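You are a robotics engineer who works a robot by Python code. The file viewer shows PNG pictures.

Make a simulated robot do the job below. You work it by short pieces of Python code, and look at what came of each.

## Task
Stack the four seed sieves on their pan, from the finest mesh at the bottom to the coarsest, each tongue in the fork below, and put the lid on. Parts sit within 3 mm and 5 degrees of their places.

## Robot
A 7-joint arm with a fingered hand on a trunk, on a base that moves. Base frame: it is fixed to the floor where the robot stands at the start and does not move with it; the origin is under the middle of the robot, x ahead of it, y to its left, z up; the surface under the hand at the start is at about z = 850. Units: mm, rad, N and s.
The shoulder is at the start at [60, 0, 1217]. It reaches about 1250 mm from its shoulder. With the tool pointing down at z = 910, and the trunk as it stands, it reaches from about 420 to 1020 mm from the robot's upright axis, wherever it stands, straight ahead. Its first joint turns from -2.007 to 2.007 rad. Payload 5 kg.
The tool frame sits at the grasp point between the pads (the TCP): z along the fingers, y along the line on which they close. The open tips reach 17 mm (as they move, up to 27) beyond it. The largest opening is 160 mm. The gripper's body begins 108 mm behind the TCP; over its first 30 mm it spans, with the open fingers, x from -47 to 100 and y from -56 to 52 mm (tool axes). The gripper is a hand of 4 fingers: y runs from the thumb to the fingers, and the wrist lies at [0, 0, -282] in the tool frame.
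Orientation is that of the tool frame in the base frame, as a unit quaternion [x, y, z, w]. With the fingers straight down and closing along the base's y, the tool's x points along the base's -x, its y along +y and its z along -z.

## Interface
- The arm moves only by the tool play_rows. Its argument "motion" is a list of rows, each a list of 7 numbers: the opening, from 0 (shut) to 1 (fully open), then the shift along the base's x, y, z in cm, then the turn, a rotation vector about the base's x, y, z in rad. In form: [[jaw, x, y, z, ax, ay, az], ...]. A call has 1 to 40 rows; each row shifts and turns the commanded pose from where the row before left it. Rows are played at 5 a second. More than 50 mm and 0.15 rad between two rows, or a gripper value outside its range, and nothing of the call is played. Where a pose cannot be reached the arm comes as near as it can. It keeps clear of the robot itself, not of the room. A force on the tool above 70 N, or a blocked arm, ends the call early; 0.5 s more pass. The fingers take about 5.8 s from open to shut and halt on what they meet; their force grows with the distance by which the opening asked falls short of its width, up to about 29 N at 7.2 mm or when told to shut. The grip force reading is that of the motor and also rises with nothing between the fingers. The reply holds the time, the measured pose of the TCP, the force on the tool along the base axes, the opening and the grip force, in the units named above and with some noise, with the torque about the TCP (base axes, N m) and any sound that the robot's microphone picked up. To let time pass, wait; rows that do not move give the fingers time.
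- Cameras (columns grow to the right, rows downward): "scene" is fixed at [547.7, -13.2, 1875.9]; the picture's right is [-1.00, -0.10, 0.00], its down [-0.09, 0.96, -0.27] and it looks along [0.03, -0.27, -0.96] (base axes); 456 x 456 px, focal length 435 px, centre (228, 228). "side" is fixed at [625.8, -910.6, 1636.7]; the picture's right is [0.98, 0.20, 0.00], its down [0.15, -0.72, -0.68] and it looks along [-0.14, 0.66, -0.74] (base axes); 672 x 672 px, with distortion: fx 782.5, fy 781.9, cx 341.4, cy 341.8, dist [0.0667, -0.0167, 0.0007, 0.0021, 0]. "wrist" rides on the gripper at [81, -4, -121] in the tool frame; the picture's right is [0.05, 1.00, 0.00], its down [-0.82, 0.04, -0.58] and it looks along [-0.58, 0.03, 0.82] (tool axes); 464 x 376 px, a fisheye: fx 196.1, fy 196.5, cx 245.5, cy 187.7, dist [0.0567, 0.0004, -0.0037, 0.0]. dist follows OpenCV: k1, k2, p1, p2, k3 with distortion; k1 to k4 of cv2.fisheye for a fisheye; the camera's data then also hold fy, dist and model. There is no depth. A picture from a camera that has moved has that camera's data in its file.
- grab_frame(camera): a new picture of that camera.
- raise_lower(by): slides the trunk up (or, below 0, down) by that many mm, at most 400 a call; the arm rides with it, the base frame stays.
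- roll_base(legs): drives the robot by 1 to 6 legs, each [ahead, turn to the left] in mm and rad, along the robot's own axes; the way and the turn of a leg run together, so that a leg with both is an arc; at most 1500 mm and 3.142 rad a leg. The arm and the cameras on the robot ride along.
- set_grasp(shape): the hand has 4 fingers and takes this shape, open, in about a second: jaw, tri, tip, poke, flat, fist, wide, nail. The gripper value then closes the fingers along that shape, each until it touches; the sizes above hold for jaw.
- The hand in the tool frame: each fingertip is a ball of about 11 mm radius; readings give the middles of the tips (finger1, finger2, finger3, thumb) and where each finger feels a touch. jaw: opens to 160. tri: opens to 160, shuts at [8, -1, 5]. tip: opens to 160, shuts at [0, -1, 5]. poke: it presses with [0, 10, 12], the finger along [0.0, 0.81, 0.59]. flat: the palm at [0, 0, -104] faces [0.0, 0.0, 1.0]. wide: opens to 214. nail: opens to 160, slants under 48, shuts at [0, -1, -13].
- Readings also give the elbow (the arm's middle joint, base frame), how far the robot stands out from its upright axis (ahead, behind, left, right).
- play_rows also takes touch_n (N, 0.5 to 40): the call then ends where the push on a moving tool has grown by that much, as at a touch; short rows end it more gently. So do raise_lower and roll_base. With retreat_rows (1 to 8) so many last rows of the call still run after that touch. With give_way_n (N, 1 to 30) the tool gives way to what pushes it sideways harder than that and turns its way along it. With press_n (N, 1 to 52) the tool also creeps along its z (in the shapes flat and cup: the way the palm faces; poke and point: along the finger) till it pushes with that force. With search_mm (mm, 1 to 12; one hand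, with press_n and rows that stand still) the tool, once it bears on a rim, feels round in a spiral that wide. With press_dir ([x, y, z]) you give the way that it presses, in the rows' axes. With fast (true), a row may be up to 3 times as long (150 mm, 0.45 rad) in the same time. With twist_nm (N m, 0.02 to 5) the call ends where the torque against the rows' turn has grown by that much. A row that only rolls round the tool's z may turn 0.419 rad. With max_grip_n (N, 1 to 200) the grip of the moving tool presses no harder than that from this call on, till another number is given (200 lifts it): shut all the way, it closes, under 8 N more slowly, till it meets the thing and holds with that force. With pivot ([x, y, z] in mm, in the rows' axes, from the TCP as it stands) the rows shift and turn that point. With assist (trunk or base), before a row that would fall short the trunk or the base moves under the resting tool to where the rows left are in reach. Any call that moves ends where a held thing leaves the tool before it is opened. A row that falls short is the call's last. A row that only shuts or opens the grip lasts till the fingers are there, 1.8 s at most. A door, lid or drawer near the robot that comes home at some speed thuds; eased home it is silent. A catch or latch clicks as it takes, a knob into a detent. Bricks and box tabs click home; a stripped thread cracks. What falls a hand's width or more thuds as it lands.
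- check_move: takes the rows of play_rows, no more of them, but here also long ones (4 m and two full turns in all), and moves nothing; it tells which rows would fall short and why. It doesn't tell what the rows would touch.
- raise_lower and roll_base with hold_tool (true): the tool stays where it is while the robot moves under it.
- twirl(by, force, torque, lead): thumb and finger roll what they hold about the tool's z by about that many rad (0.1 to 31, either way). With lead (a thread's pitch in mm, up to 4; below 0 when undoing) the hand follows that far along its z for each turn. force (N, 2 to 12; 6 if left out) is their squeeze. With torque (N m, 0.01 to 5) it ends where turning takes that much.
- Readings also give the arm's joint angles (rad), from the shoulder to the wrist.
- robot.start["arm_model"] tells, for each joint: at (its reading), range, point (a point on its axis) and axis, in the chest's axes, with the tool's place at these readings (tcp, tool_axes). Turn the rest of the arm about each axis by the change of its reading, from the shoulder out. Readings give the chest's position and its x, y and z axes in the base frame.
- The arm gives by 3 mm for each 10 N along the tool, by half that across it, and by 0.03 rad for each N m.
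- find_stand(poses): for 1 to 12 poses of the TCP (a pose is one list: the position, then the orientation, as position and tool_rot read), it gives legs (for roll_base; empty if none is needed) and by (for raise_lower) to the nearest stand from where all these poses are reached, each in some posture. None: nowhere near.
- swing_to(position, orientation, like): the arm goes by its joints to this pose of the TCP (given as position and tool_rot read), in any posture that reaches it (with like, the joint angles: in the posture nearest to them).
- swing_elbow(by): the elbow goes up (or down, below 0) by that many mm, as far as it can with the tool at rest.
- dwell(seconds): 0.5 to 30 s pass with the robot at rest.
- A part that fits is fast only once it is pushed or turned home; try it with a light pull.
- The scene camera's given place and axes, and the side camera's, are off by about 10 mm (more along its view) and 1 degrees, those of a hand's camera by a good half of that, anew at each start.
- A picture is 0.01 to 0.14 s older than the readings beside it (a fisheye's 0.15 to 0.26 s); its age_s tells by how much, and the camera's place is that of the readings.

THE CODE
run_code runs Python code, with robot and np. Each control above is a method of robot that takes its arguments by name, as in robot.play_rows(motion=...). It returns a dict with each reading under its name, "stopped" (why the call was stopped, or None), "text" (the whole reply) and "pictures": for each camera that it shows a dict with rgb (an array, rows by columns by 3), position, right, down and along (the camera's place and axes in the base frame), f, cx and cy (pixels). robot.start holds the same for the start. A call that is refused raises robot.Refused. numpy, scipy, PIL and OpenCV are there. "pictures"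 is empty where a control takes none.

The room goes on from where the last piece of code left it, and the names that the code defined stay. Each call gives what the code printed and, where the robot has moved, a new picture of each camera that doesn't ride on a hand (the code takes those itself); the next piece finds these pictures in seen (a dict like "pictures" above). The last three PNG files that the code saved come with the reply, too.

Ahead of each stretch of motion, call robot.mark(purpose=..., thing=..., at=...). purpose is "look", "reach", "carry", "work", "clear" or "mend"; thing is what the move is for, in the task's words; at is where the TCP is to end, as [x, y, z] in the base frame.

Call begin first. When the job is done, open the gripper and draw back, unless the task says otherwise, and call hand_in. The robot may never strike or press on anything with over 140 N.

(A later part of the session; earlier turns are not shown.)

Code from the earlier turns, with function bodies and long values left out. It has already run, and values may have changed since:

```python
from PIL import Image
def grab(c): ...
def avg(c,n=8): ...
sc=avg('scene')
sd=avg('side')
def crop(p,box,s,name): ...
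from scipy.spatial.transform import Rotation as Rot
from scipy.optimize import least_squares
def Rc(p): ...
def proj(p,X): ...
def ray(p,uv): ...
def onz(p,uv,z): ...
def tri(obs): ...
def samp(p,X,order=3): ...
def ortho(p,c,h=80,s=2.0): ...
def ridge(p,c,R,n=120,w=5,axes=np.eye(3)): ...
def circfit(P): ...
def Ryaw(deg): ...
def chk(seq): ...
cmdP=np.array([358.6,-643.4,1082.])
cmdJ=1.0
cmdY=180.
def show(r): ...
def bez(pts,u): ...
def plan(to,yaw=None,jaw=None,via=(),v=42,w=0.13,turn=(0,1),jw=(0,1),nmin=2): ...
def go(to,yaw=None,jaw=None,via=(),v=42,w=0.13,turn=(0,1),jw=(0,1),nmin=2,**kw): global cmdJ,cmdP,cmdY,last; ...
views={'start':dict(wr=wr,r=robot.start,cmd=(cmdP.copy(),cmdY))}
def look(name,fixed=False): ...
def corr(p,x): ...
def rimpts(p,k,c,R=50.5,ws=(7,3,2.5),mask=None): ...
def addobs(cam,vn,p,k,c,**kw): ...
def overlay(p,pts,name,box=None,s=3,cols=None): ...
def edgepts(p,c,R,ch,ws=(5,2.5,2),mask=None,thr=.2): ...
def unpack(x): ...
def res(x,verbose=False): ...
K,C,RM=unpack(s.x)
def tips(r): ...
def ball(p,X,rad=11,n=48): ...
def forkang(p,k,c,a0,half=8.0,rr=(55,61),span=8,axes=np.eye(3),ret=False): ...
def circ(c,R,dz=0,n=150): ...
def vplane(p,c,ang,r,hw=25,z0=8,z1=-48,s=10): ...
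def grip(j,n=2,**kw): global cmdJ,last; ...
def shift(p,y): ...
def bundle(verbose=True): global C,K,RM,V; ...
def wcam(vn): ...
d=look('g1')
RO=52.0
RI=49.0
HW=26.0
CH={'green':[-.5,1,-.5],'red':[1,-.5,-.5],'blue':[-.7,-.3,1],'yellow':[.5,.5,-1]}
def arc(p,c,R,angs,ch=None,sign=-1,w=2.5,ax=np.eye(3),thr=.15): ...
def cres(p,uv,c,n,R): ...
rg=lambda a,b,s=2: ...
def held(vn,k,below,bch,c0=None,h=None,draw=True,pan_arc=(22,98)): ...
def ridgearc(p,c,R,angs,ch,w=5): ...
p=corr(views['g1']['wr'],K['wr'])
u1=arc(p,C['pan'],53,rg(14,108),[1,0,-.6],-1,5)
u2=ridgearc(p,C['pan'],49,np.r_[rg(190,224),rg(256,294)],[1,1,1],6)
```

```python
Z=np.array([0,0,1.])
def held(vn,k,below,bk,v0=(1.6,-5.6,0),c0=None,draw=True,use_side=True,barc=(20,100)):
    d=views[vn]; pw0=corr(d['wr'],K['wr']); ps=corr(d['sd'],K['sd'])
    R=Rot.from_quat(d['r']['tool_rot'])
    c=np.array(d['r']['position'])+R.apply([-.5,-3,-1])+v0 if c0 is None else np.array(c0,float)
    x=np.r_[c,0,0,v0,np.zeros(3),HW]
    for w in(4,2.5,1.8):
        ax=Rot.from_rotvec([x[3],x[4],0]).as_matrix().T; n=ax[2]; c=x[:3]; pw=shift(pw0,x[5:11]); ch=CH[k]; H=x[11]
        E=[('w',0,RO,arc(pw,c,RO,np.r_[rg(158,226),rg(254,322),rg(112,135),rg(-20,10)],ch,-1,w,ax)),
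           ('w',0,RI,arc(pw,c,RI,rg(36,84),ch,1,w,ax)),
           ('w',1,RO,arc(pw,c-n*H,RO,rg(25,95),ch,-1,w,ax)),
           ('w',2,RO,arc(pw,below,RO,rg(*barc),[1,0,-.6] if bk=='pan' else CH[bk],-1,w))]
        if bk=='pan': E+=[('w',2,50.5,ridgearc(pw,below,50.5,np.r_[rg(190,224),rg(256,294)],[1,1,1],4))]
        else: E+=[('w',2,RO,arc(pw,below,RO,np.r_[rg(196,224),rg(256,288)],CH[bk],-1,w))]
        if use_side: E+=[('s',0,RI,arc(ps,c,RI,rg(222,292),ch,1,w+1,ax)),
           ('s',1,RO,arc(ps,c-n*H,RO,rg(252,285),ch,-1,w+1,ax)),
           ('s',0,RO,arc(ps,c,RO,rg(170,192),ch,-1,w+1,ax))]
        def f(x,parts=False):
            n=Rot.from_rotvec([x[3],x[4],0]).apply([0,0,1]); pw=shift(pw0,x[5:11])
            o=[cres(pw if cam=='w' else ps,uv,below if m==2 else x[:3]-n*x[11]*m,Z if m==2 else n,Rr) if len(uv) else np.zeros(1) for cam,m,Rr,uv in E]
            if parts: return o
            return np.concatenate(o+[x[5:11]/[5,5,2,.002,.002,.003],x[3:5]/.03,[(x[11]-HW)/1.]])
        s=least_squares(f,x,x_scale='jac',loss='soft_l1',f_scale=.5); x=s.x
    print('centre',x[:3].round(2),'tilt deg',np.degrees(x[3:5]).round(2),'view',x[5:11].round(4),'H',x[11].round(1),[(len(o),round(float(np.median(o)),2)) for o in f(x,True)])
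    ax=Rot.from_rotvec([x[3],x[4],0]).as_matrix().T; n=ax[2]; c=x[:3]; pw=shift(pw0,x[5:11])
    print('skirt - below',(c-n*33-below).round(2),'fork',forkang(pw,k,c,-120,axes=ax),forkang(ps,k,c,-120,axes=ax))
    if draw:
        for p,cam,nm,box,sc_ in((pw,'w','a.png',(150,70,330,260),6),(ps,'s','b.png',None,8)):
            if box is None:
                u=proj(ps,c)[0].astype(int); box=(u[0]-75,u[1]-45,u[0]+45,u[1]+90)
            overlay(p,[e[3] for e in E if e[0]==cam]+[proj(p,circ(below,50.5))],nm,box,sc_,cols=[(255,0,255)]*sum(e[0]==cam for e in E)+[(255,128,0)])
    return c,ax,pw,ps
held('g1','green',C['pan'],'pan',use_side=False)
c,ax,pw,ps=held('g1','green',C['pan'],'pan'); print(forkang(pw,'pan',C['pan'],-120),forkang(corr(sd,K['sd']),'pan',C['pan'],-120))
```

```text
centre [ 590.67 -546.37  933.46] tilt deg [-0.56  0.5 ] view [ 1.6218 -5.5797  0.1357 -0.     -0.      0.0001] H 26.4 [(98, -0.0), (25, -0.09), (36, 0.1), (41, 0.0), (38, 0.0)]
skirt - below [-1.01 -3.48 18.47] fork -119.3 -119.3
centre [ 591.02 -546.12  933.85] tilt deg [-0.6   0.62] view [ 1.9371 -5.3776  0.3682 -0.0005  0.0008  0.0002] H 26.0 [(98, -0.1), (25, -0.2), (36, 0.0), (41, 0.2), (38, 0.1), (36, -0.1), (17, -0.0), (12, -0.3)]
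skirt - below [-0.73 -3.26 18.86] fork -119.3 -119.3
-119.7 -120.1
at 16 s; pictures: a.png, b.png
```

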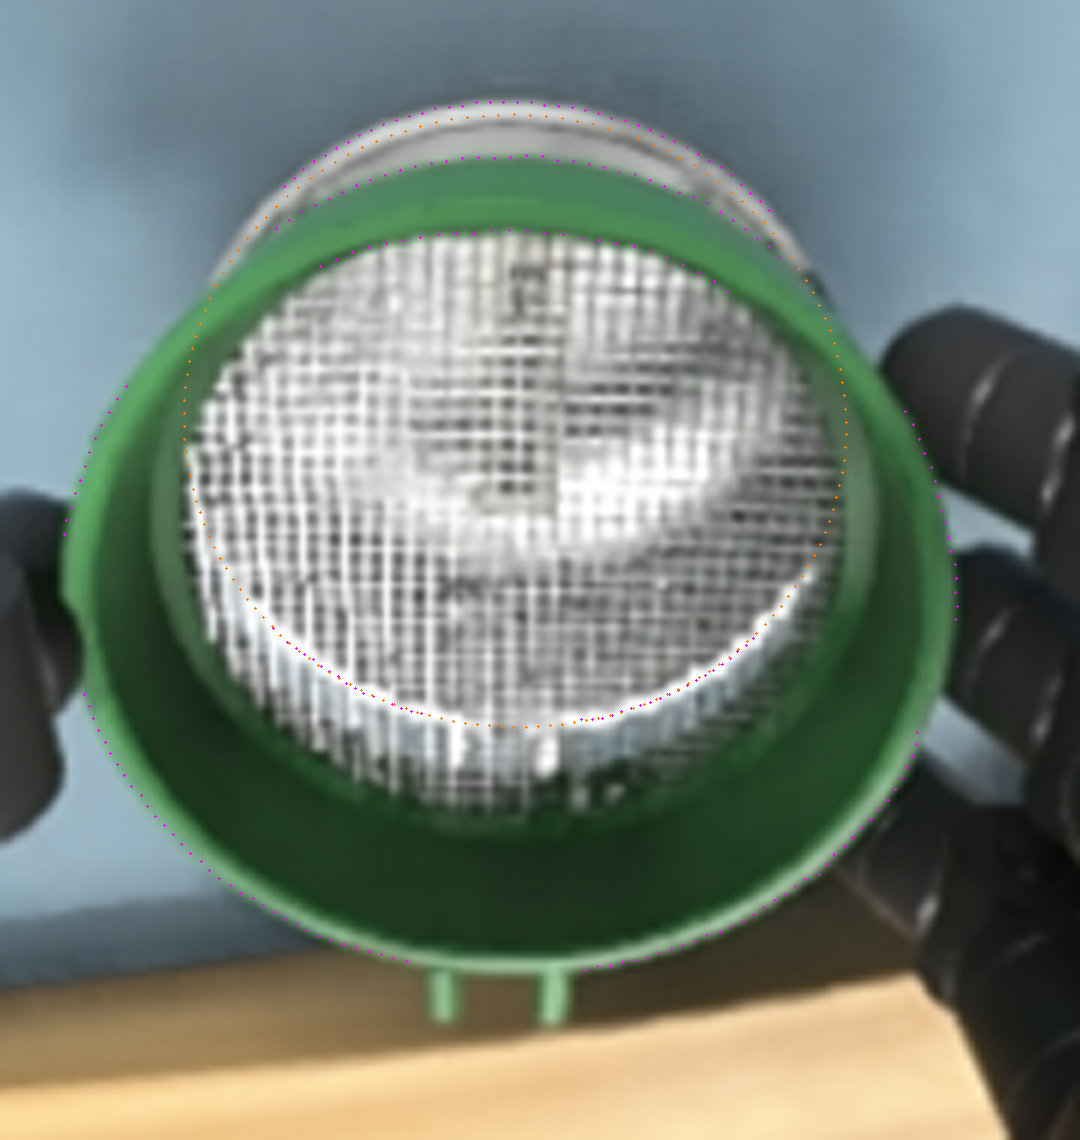

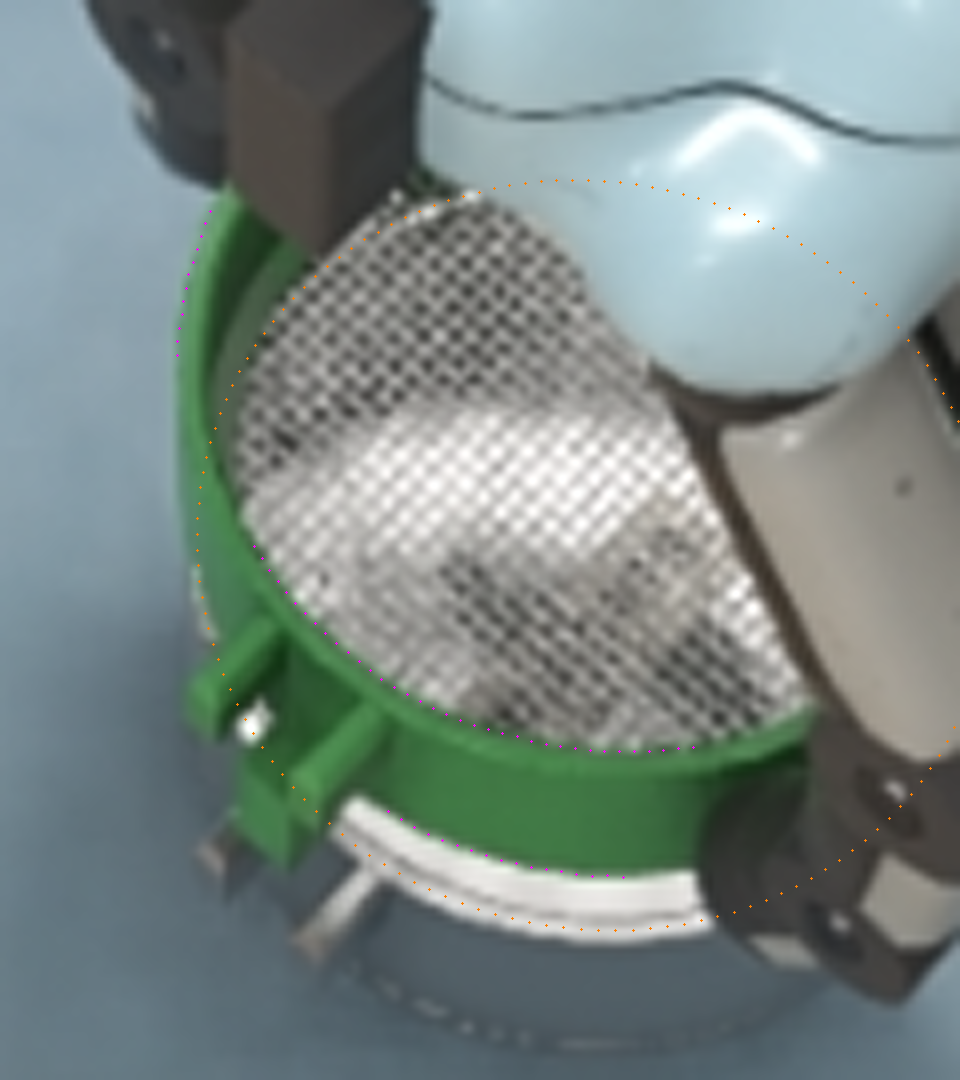

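```python
robot.mark(purpose='carry',thing='finest (green) sieve',at=[594.5,-541,905])
go(cmdP+[0.8,3.3,-15],yaw=cmdY-0.6,v=8)
d=look('g2'); c,ax,pw,ps=held('g2','green',C['pan'],'pan',barc=(34,86))
```

```text
stopped: None | t 16.7 pos [594.9, -540.2, 915.2] cmd [ 594.5 -541.   917. ] yaw 59.33 z [-0.002  0.003 -1.   ]
   {'ft_force': [-0.6, -0.2, -1.2], 'torque': [-0.04, -0.02, -0.01], 'grip_width': 89.6, 'grip_force': 14.9, 'fingertips': [[30.1, 48.8, 7.0], [-0.4, 59.5, 6.4], [-30.6, 51.4, 7.0], [-0.8, -63.7, 4.3]], 'touch': [[27.2, 41.6, 6.2], [-1.5, 50.7, 6.1], [-27.1, 43.7, 6.0], [-0.5, -52.5, 3.1]], 'joint angles': [0.808, 0.883, 0.026, 1.499, -0.028, 0.764, -0.236], 'elbow': [345.4, -294.8, 1503.2], "joints allow a turn about the tool's z of": [3.84, -3.316], 'robot x, y, heading': [-0.6, 4.1, -0.001], 'chest position': [-1.1, -0.7, 1217.4]}
g2 [ 633.5 -469.  1037.5] [ 0.8852 -0.4652 -0.0036] [-0.2704 -0.5084 -0.8176]
centre [ 591.42 -544.21  920.3 ] tilt deg [0.04 0.66] view [ 1.8908 -7.1109  1.6433  0.      0.0006  0.0001] H 26.3 [(98, -0.01), (25, -0.08), (36, 0.1), (27, 0.14), (10, -1.53), (36, 0.01), (17, 0.1), (12, -0.33)]
skirt - below [-0.35 -0.97  5.31] fork -120.0 -119.8
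at 17 s; pictures: scene, side, a.png, b.png
```

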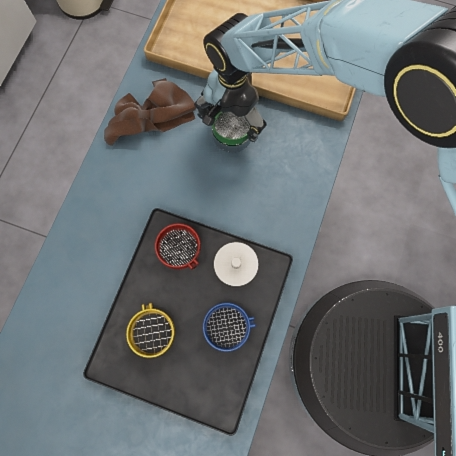

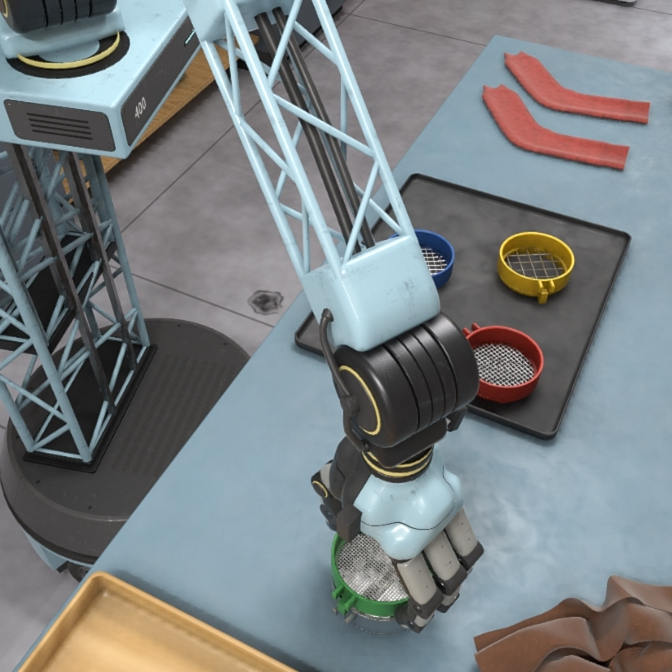

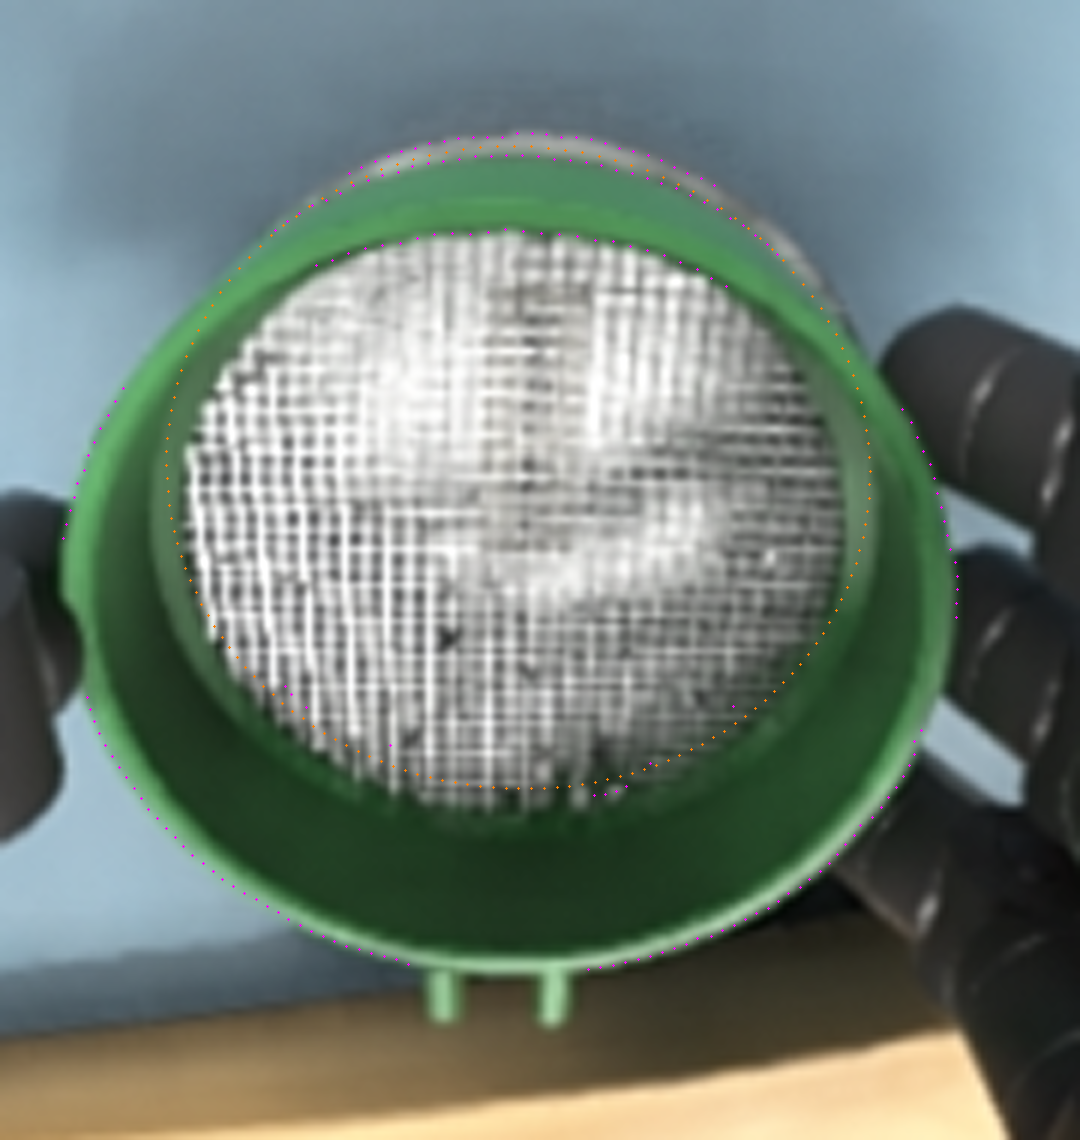

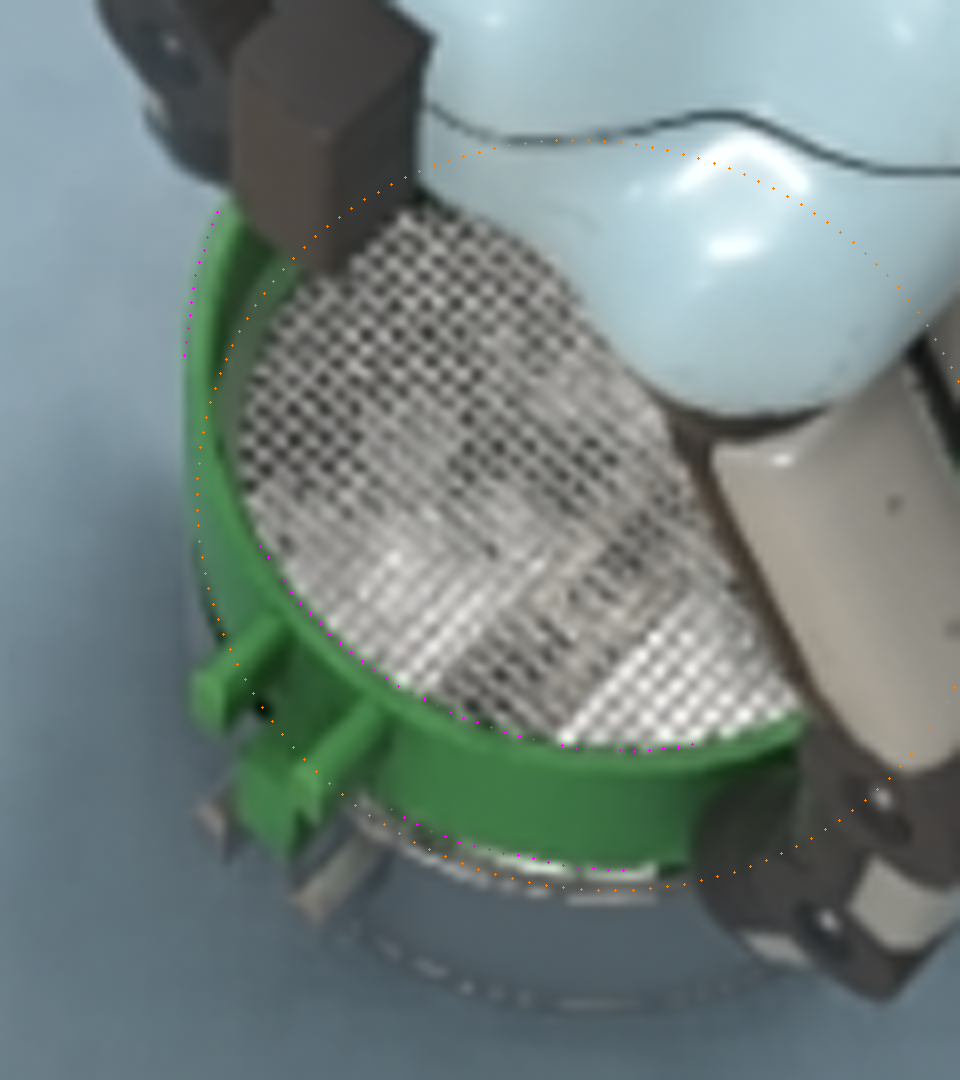

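```python
def lower(dx,dy,dz,dyaw=0,touch=4,step=2.0):
    global cmdP,cmdY,last
    n=int(np.ceil(dz/step)); rows=[[cmdJ,0,0,-dz/n/10,0,0,0] for _ in range(n)]; rows[0][1]=dx/10; rows[0][2]=dy/10; rows[0][6]=float(np.radians(dyaw))
    last=robot.play_rows(motion=rows,touch_n=touch); cmdP=cmdP+[dx,dy,-dz]; cmdY+=dyaw
    if last['stopped']: cmdP[2]=last['position'][2]
    show(last)
lower(0.3,0.6,15)
d=look('g3'); c,ax,pw,ps=held('g3','green',C['pan'],'pan',barc=(50,70))
```

```text
stopped: stopped in row 7: the force on the tool changed by as much as was asked; the commanded pose now lies on the row's line, as far along as the tool got | t 18.6 pos [596.2, -541.8, 906.8] cmd [ 594.8 -540.4  906.8] yaw 59.33 z [ 0.002  0.001 -1.   ]
   {'ft_force': [0.5, 0.2, 0.6], 'torque': [-0.04, -0.11, 0.03], 'grip_width': 89.3, 'grip_force': 14.9, 'fingertips': [[30.1, 49.4, 6.0], [-0.4, 59.5, 6.4], [-30.0, 49.5, 6.6], [-0.8, -63.7, 4.3]], 'touch': [[26.8, 42.4, 5.7], [-0.9, 50.4, 5.7], [-27.5, 42.1, 6.2], [-2.0, -53.6, 3.1]], 'joint angles': [0.808, 0.892, 0.026, 1.499, -0.028, 0.75, -0.236], 'elbow': [350.4, -299.1, 1495.9], "joints allow a turn about the tool's z of": [3.84, -3.491], 'robot x, y, heading': [-0.6, 4.1, -0.001], 'chest position': [-1.3, -0.7, 1217.4], 'stopped in row 7': "the force on the tool changed by as much as was asked; the commanded pose now lies on the row's line, as far along as the tool got"}
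g3 [ 633.7 -469.6 1030. ] [ 0.8854 -0.4648  0.0007] [-0.2676 -0.511  -0.8169]
centre [ 592.14 -543.85  912.09] tilt deg [-0.26 -0.07] view [ 2.4874 -5.9189  0.7031 -0.     -0.0001  0.0001] H 26.1 [(98, 0.01), (25, 0.01), (36, 0.11), (1, 0.0), (5, -0.06), (36, 0.01), (17, -0.01), (12, -0.09)]
skirt - below [ 0.79 -0.79 -2.9 ] fork -119.7 -119.9
at 19 s; pictures: scene, side, a.png, b.png
```

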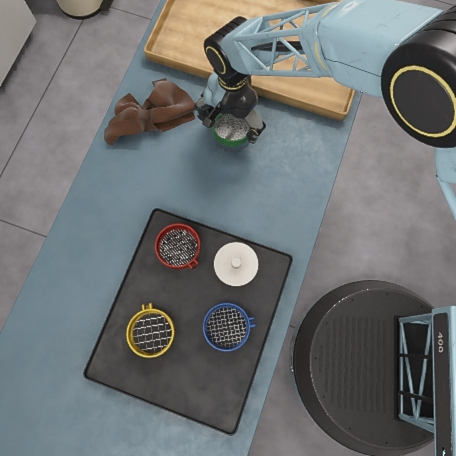

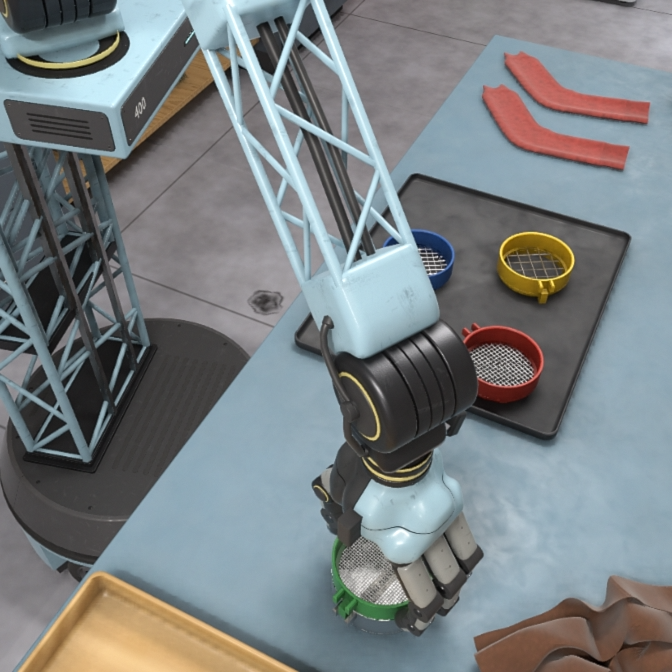

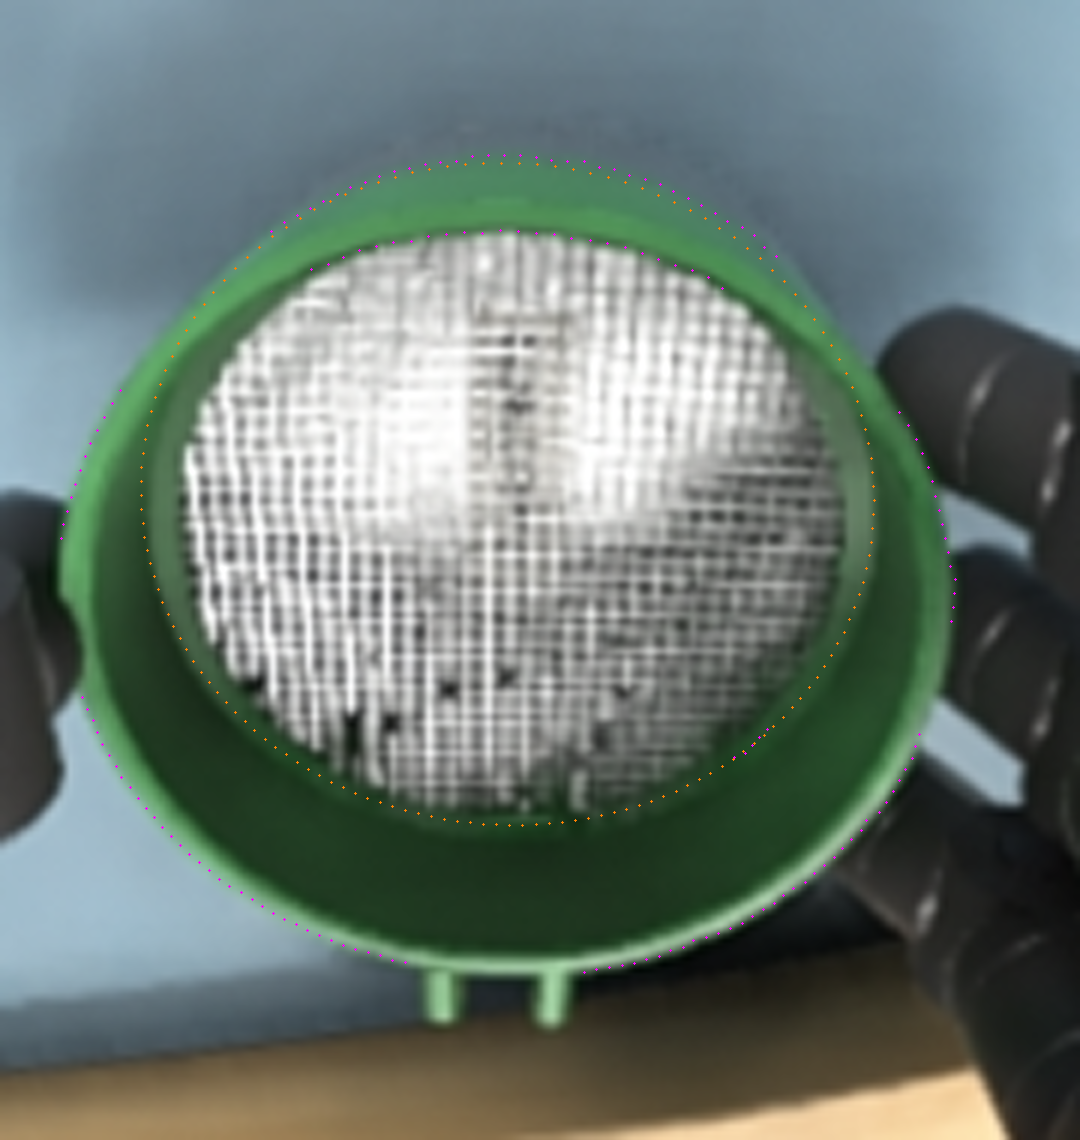

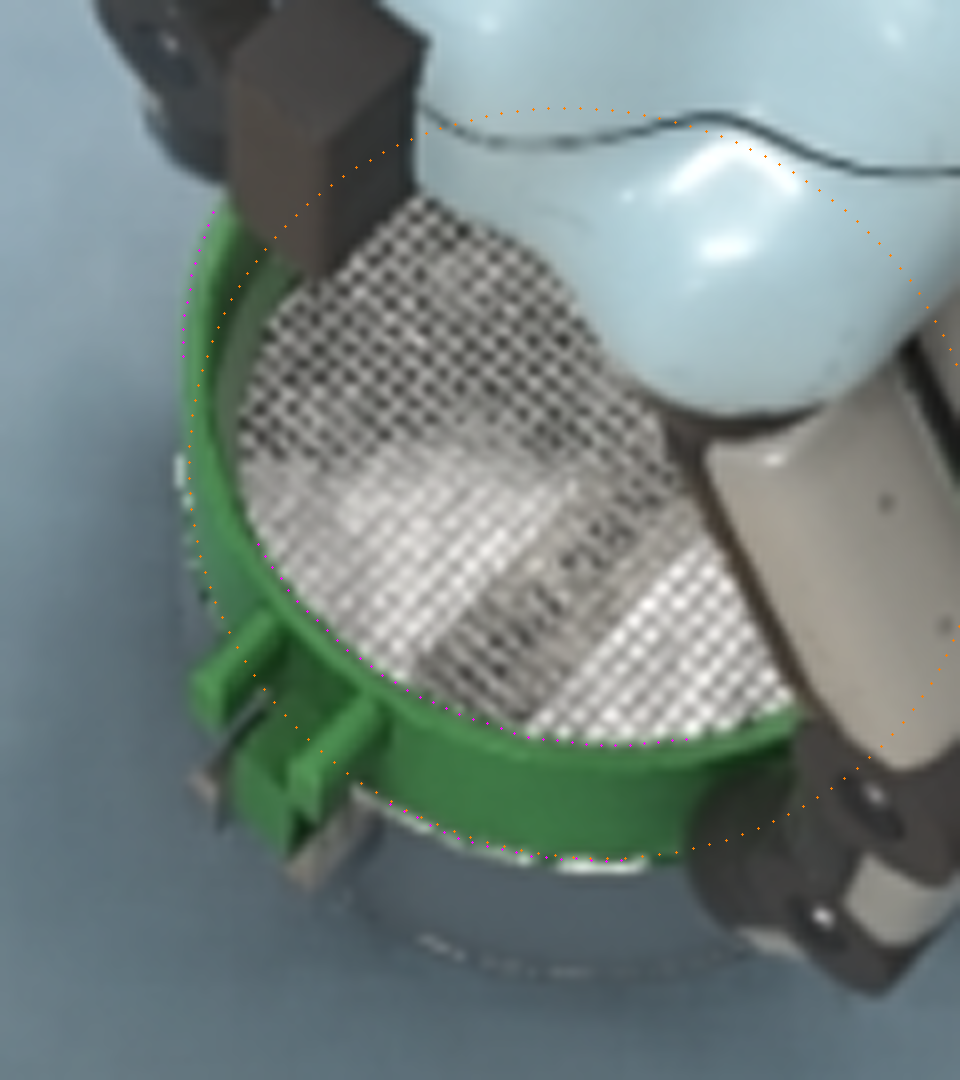

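```python
robot.mark(purpose='work',thing='finest (green) sieve',at=[595,-541,904])
last=robot.play_rows(motion=[[0,-0.08,0.06,0,0,0,0]]+[[0,0,0,0,0,0,0]]*4,press_n=6); show(last)
d=look('g4'); c,ax,pw,ps=held('g4','green',C['pan'],'pan',barc=(50,70))
```

```text
stopped: None | t 19.9 pos [595.1, -539.8, 906.8] cmd [ 594.8 -540.4  906.8] yaw 59.33 z [ 0.004 -0.002 -1.   ]
   {'ft_force': [2.2, -1.5, 5.1], 'mean force': [0.59, -0.49, 4.49], 'torque': [-0.04, -0.1, -0.02], 'grip_width': 89.3, 'grip_force': 15.1, 'fingertips': [[30.1, 49.4, 6.0], [-0.4, 59.5, 6.4], [-30.0, 49.5, 6.6], [-0.8, -63.7, 4.3]], 'touch': [[27.1, 41.9, 5.8], [-1.6, 49.2, 5.1], [-27.2, 43.2, 5.9], [-1.5, -54.3, 2.6]], 'joint angles': [0.808, 0.89, 0.026, 1.504, -0.028, 0.744, -0.236], 'elbow': [348.0, -299.1, 1497.4], "joints allow a turn about the tool's z of": [3.84, -3.491], 'robot x, y, heading': [-0.6, 4.1, -0.001], 'chest position': [-1.4, -0.5, 1217.4]}
g4 [ 631.6 -468.4 1028.9] [ 0.8854 -0.4648  0.0033] [-0.265  -0.5107 -0.8179]
centre [ 591.62 -543.62  912.44] tilt deg [-0.28 -0.23] view [ 3.6713 -6.8675  2.2123 -0.0001 -0.      0.0001] H 26.4 [(98, -0.0), (25, 0.0), (36, 0.1), (1, 0.0), (7, -0.18), (36, -0.0), (17, -0.01), (12, -0.04)]
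skirt - below [ 0.37 -0.57 -2.55] fork -119.7 -119.8
at 20 s; pictures: scene, side, a.png, b.png
```

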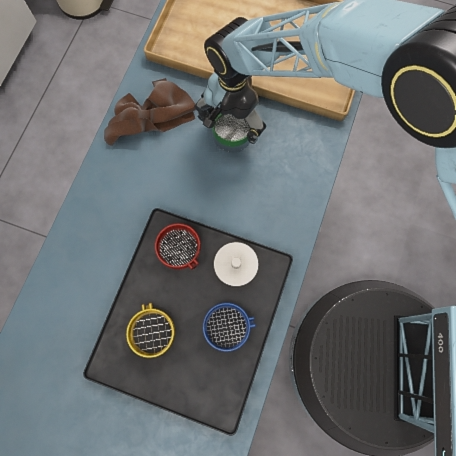

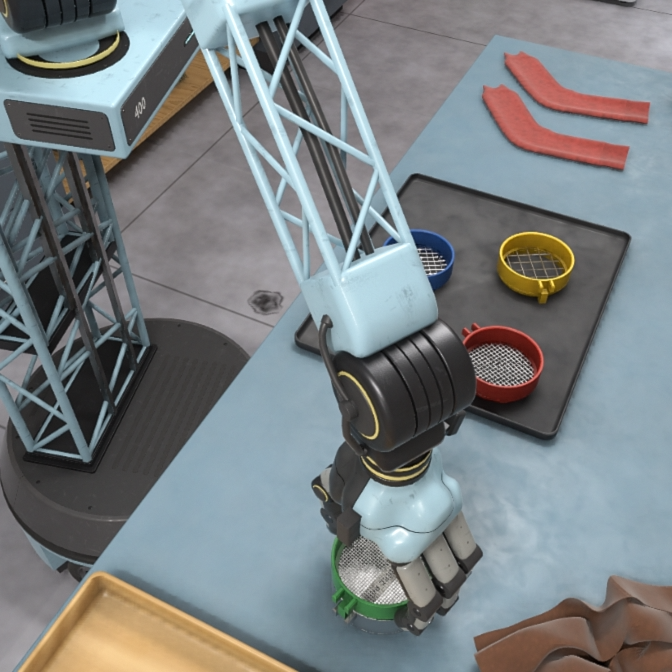

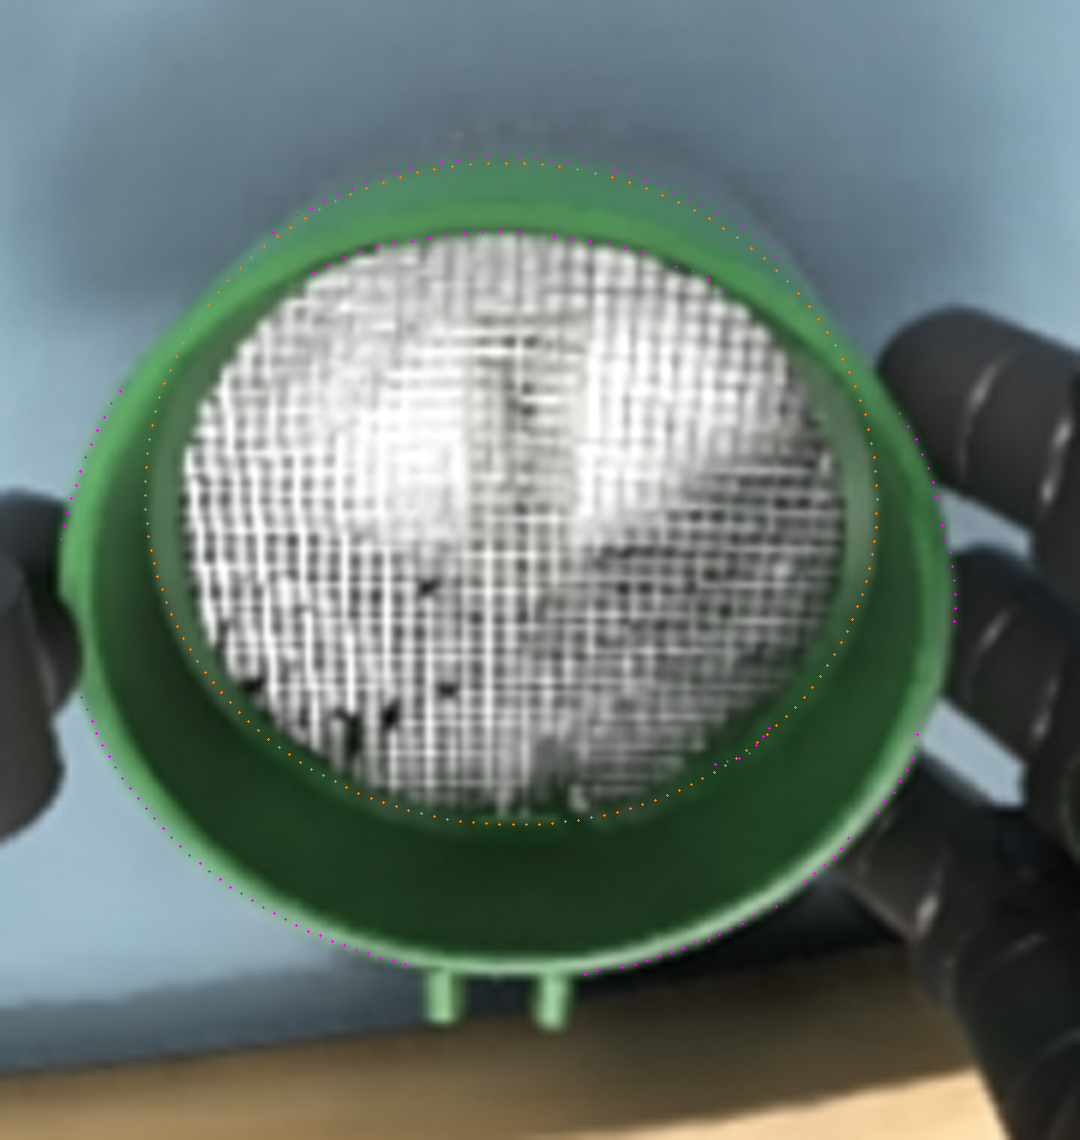

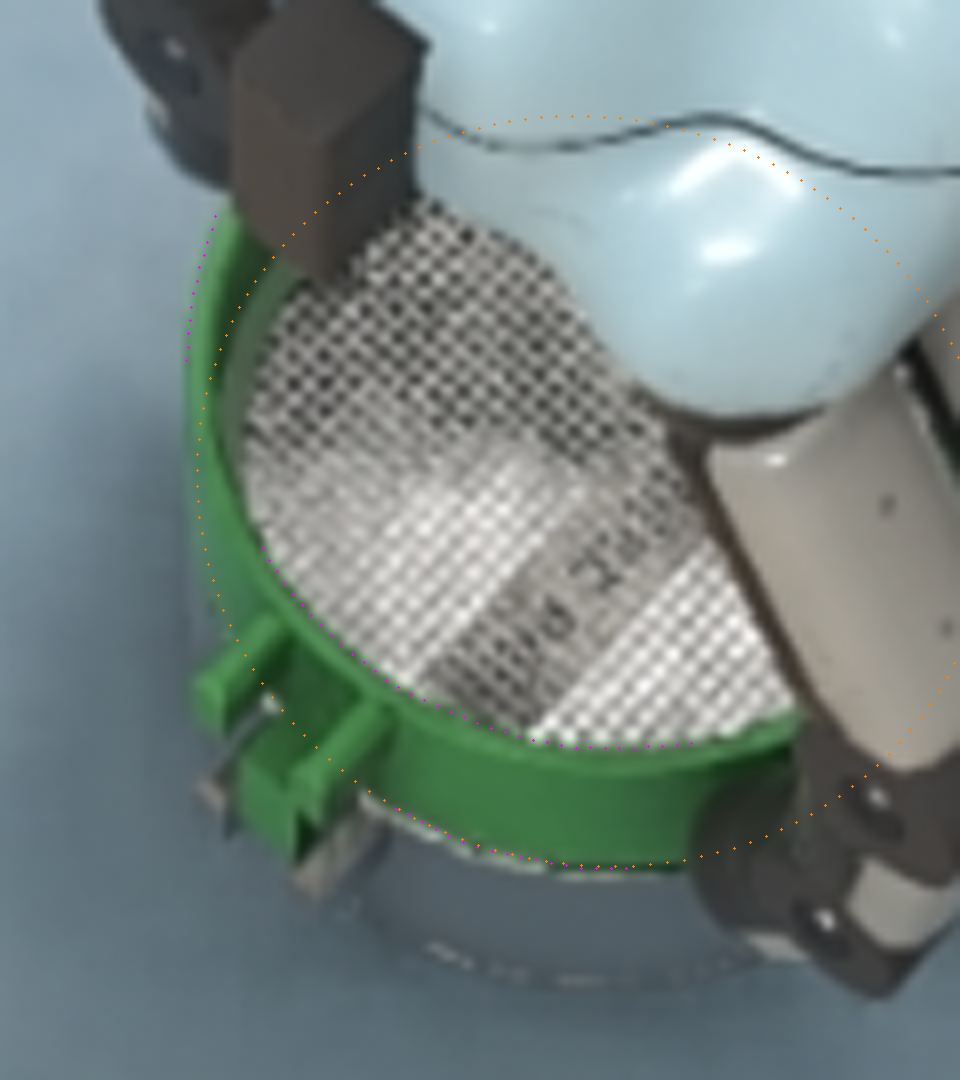

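```python
SD=corr(sd,K['sd']); SC=corr(sc,K['sc']); P1=wcam('v1')
ims=[]
for z in(855,860,865):
    ims.append(np.hstack([ortho(p,(680,-270,z),90,2.2) for p in(SC,SD,P1)]))
im=np.vstack(ims); im[::44,::4]=(255,0,255); im[::4,::44]=(255,0,255)
Image.fromarray(im).save('a.png')
crop(views['g4']['sc'],(200,98,268,160),14,'b.png')
```

```text
at 20 s; pictures: a.png, b.png
```

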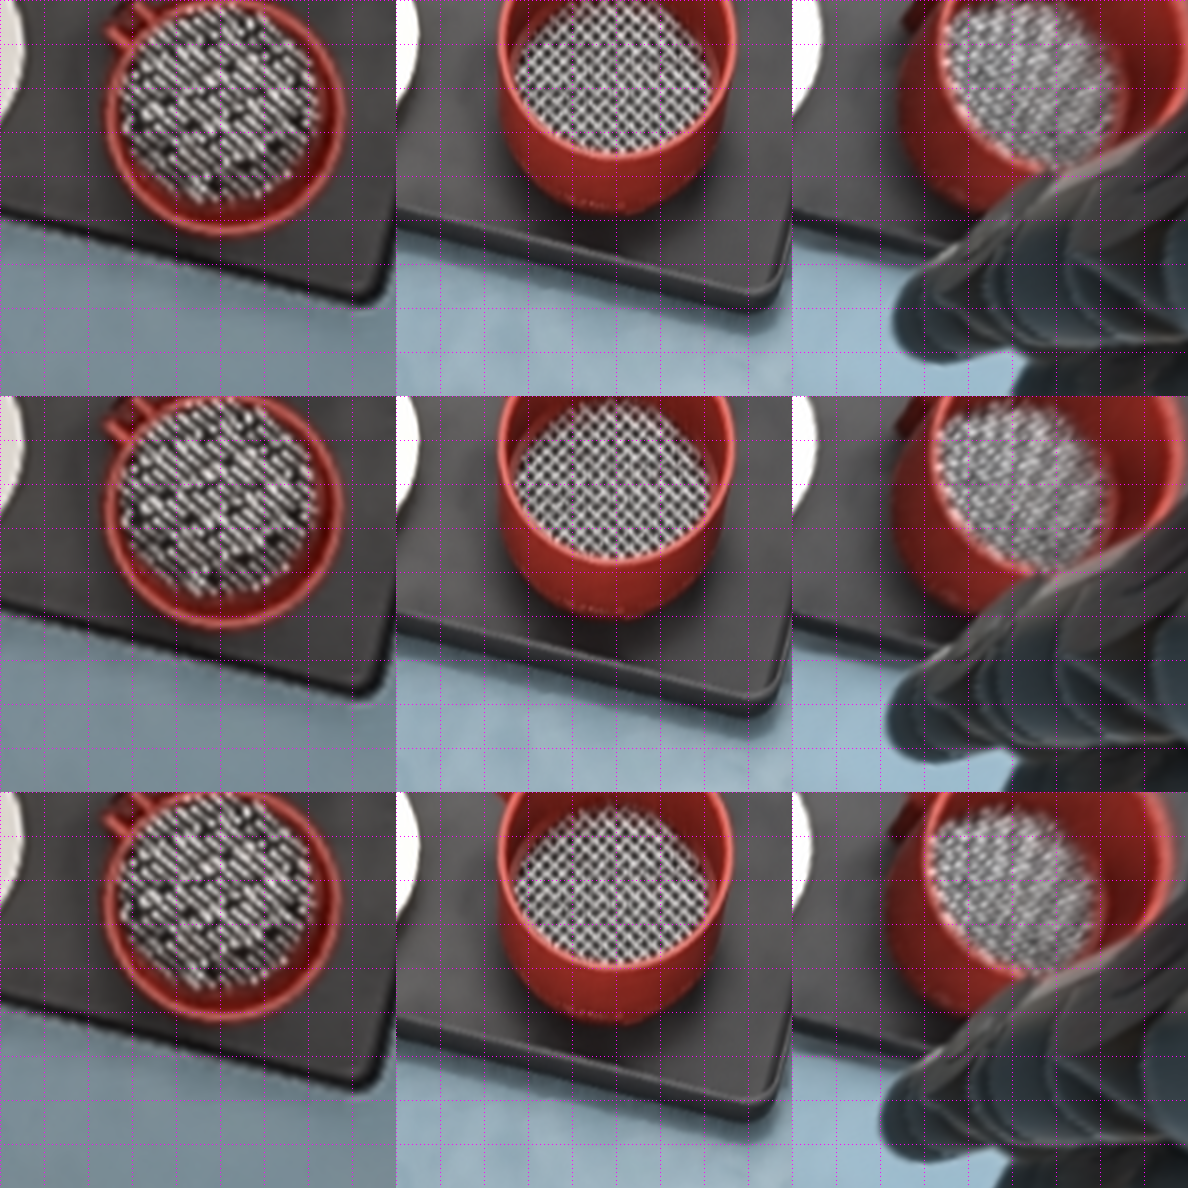

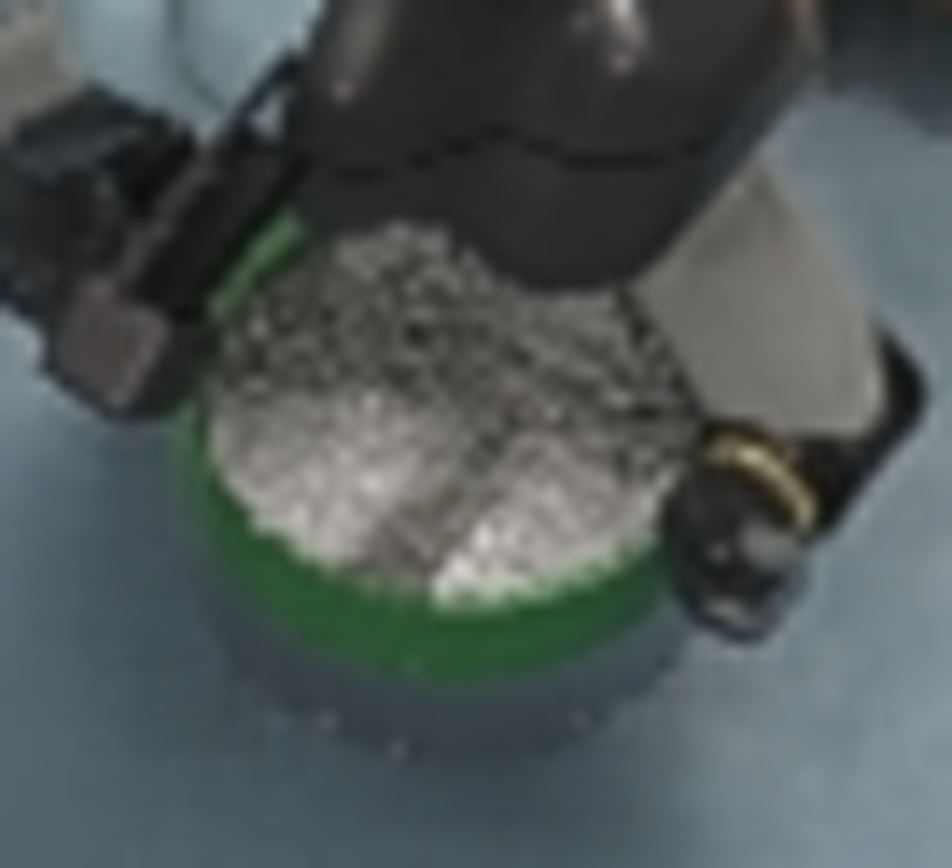

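```python
cmdP=np.array([594.0,-539.8,906.7])
robot.mark(purpose='clear',thing='finest (green) sieve',at=[594,-540,960])
grip(0.82,n=1)
robot.mark(purpose='reach',thing='second finest (red) sieve',at=[686,-227,885])
go((686,-227,925),yaw=-43.9,jaw=0.84,via=[(594,-540,990),(594,-540,1000),(686,-227,985),(686,-227,970)],turn=(0.1,0.95))
d=look('r0'); p=corr(d['wr'],K['wr'])
uv,c,R,wd,e=rimpts(p,'red',C['red']); print(c,R,wd,e,forkang(p,'red',c,136))
overlay(p,[uv],'a.png')
def fixedfit(d,k,c0,cams=('sd','sc')):
    c=np.array(c0,float)
    for it in range(2):
        O=[(corr(d[m],K[m]),) for m in cams]; O=[(p[0],rimpts(p[0],k,c,ws=(4,2.5))[0]) for p in O]
        f=lambda x:np.concatenate([cres(p,uv,x[:3],Z,x[3]) for p,uv in O])
        s=least_squares(f,[*c,50.5],loss='soft_l1',f_scale=.5); c=s.x[:3]
    print(k,'fixed cams',s.x.round(2),[len(o[1]) for o in O],'fork',[forkang(o[0],k,c,-120) for o in O]); return c
fixedfit(dict(sd=sd,sc=sc),'pan',C['pan']); S={'green':fixedfit(d,'green',C['pan']+[0,0,28])}
crop(d['sd'],(315,500,450,645),8,'b.png')
```

```text
stopped: None | t 22.5 pos [595.3, -540.0, 906.9] cmd [ 594.  -539.8  906.7] yaw 59.33 z [ 0.004  0.    -1.   ]
   {'ft_force': [-0.9, -0.5, -0.2], 'mean force': [-0.07, 0.11, 0.24], 'torque': [0.01, -0.01, -0.02], 'grip_width': 130.7, 'grip_force': 0.1, 'fingertips': [[30.1, 75.4, 6.5], [0.2, 75.5, 6.3], [-29.5, 75.5, 5.8], [-0.3, -79.1, 4.6]], 'joint angles': [0.808, 0.89, 0.026, 1.504, -0.028, 0.744, -0.236], 'elbow': [348.0, -299.1, 1497.4], "joints allow a turn about the tool's z of": [3.84, -3.491], 'robot x, y, heading': [-0.6, 4.1, -0.001], 'chest position': [-1.2, -0.7, 1217.4]}
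stopped: None | t 26.7 pos [687.8, -227.9, 922.3] cmd [ 686. -227.  925.] yaw -43.94 z [-0.001 -0.004 -1.   ]
   {'ft_force': [0.3, 0.0, 0.2], 'torque': [0.01, 0.0, 0.0], 'grip_width': 132.4, 'grip_force': 0.1, 'fingertips': [[30.4, 77.1, 6.4], [-0.5, 77.6, 5.9], [-29.3, 76.7, 6.1], [-0.3, -79.1, 4.6]], 'joint angles': [0.049, 0.782, -0.4, 1.794, 0.457, 0.66, 1.627], 'elbow': [436.5, -33.2, 1544.3], "joints allow a turn about the tool's z of": [1.92, -5.76], 'robot x, y, heading': [-0.6, 4.1, -0.001], 'chest position': [-1.2, -0.6, 1217.4]}
r0 [ 749.3 -279.8 1043.4] [-0.6562 -0.7547  0.0039] [-0.4363  0.3751 -0.8179]
[ 697.7609 -223.5502  885.1883] 49.68510581246085 4.0 0.15349215537486316 136.0
pan fixed cams [ 591.5  -543.17  881.87   50.79] [117, 110] fork [-120.2, -120.2]
green fixed cams [ 591.11 -542.56  909.69   50.42] [115, 95] fork [-120.1, -120.1]
at 27 s; pictures: scene, side, a.png, b.png
```

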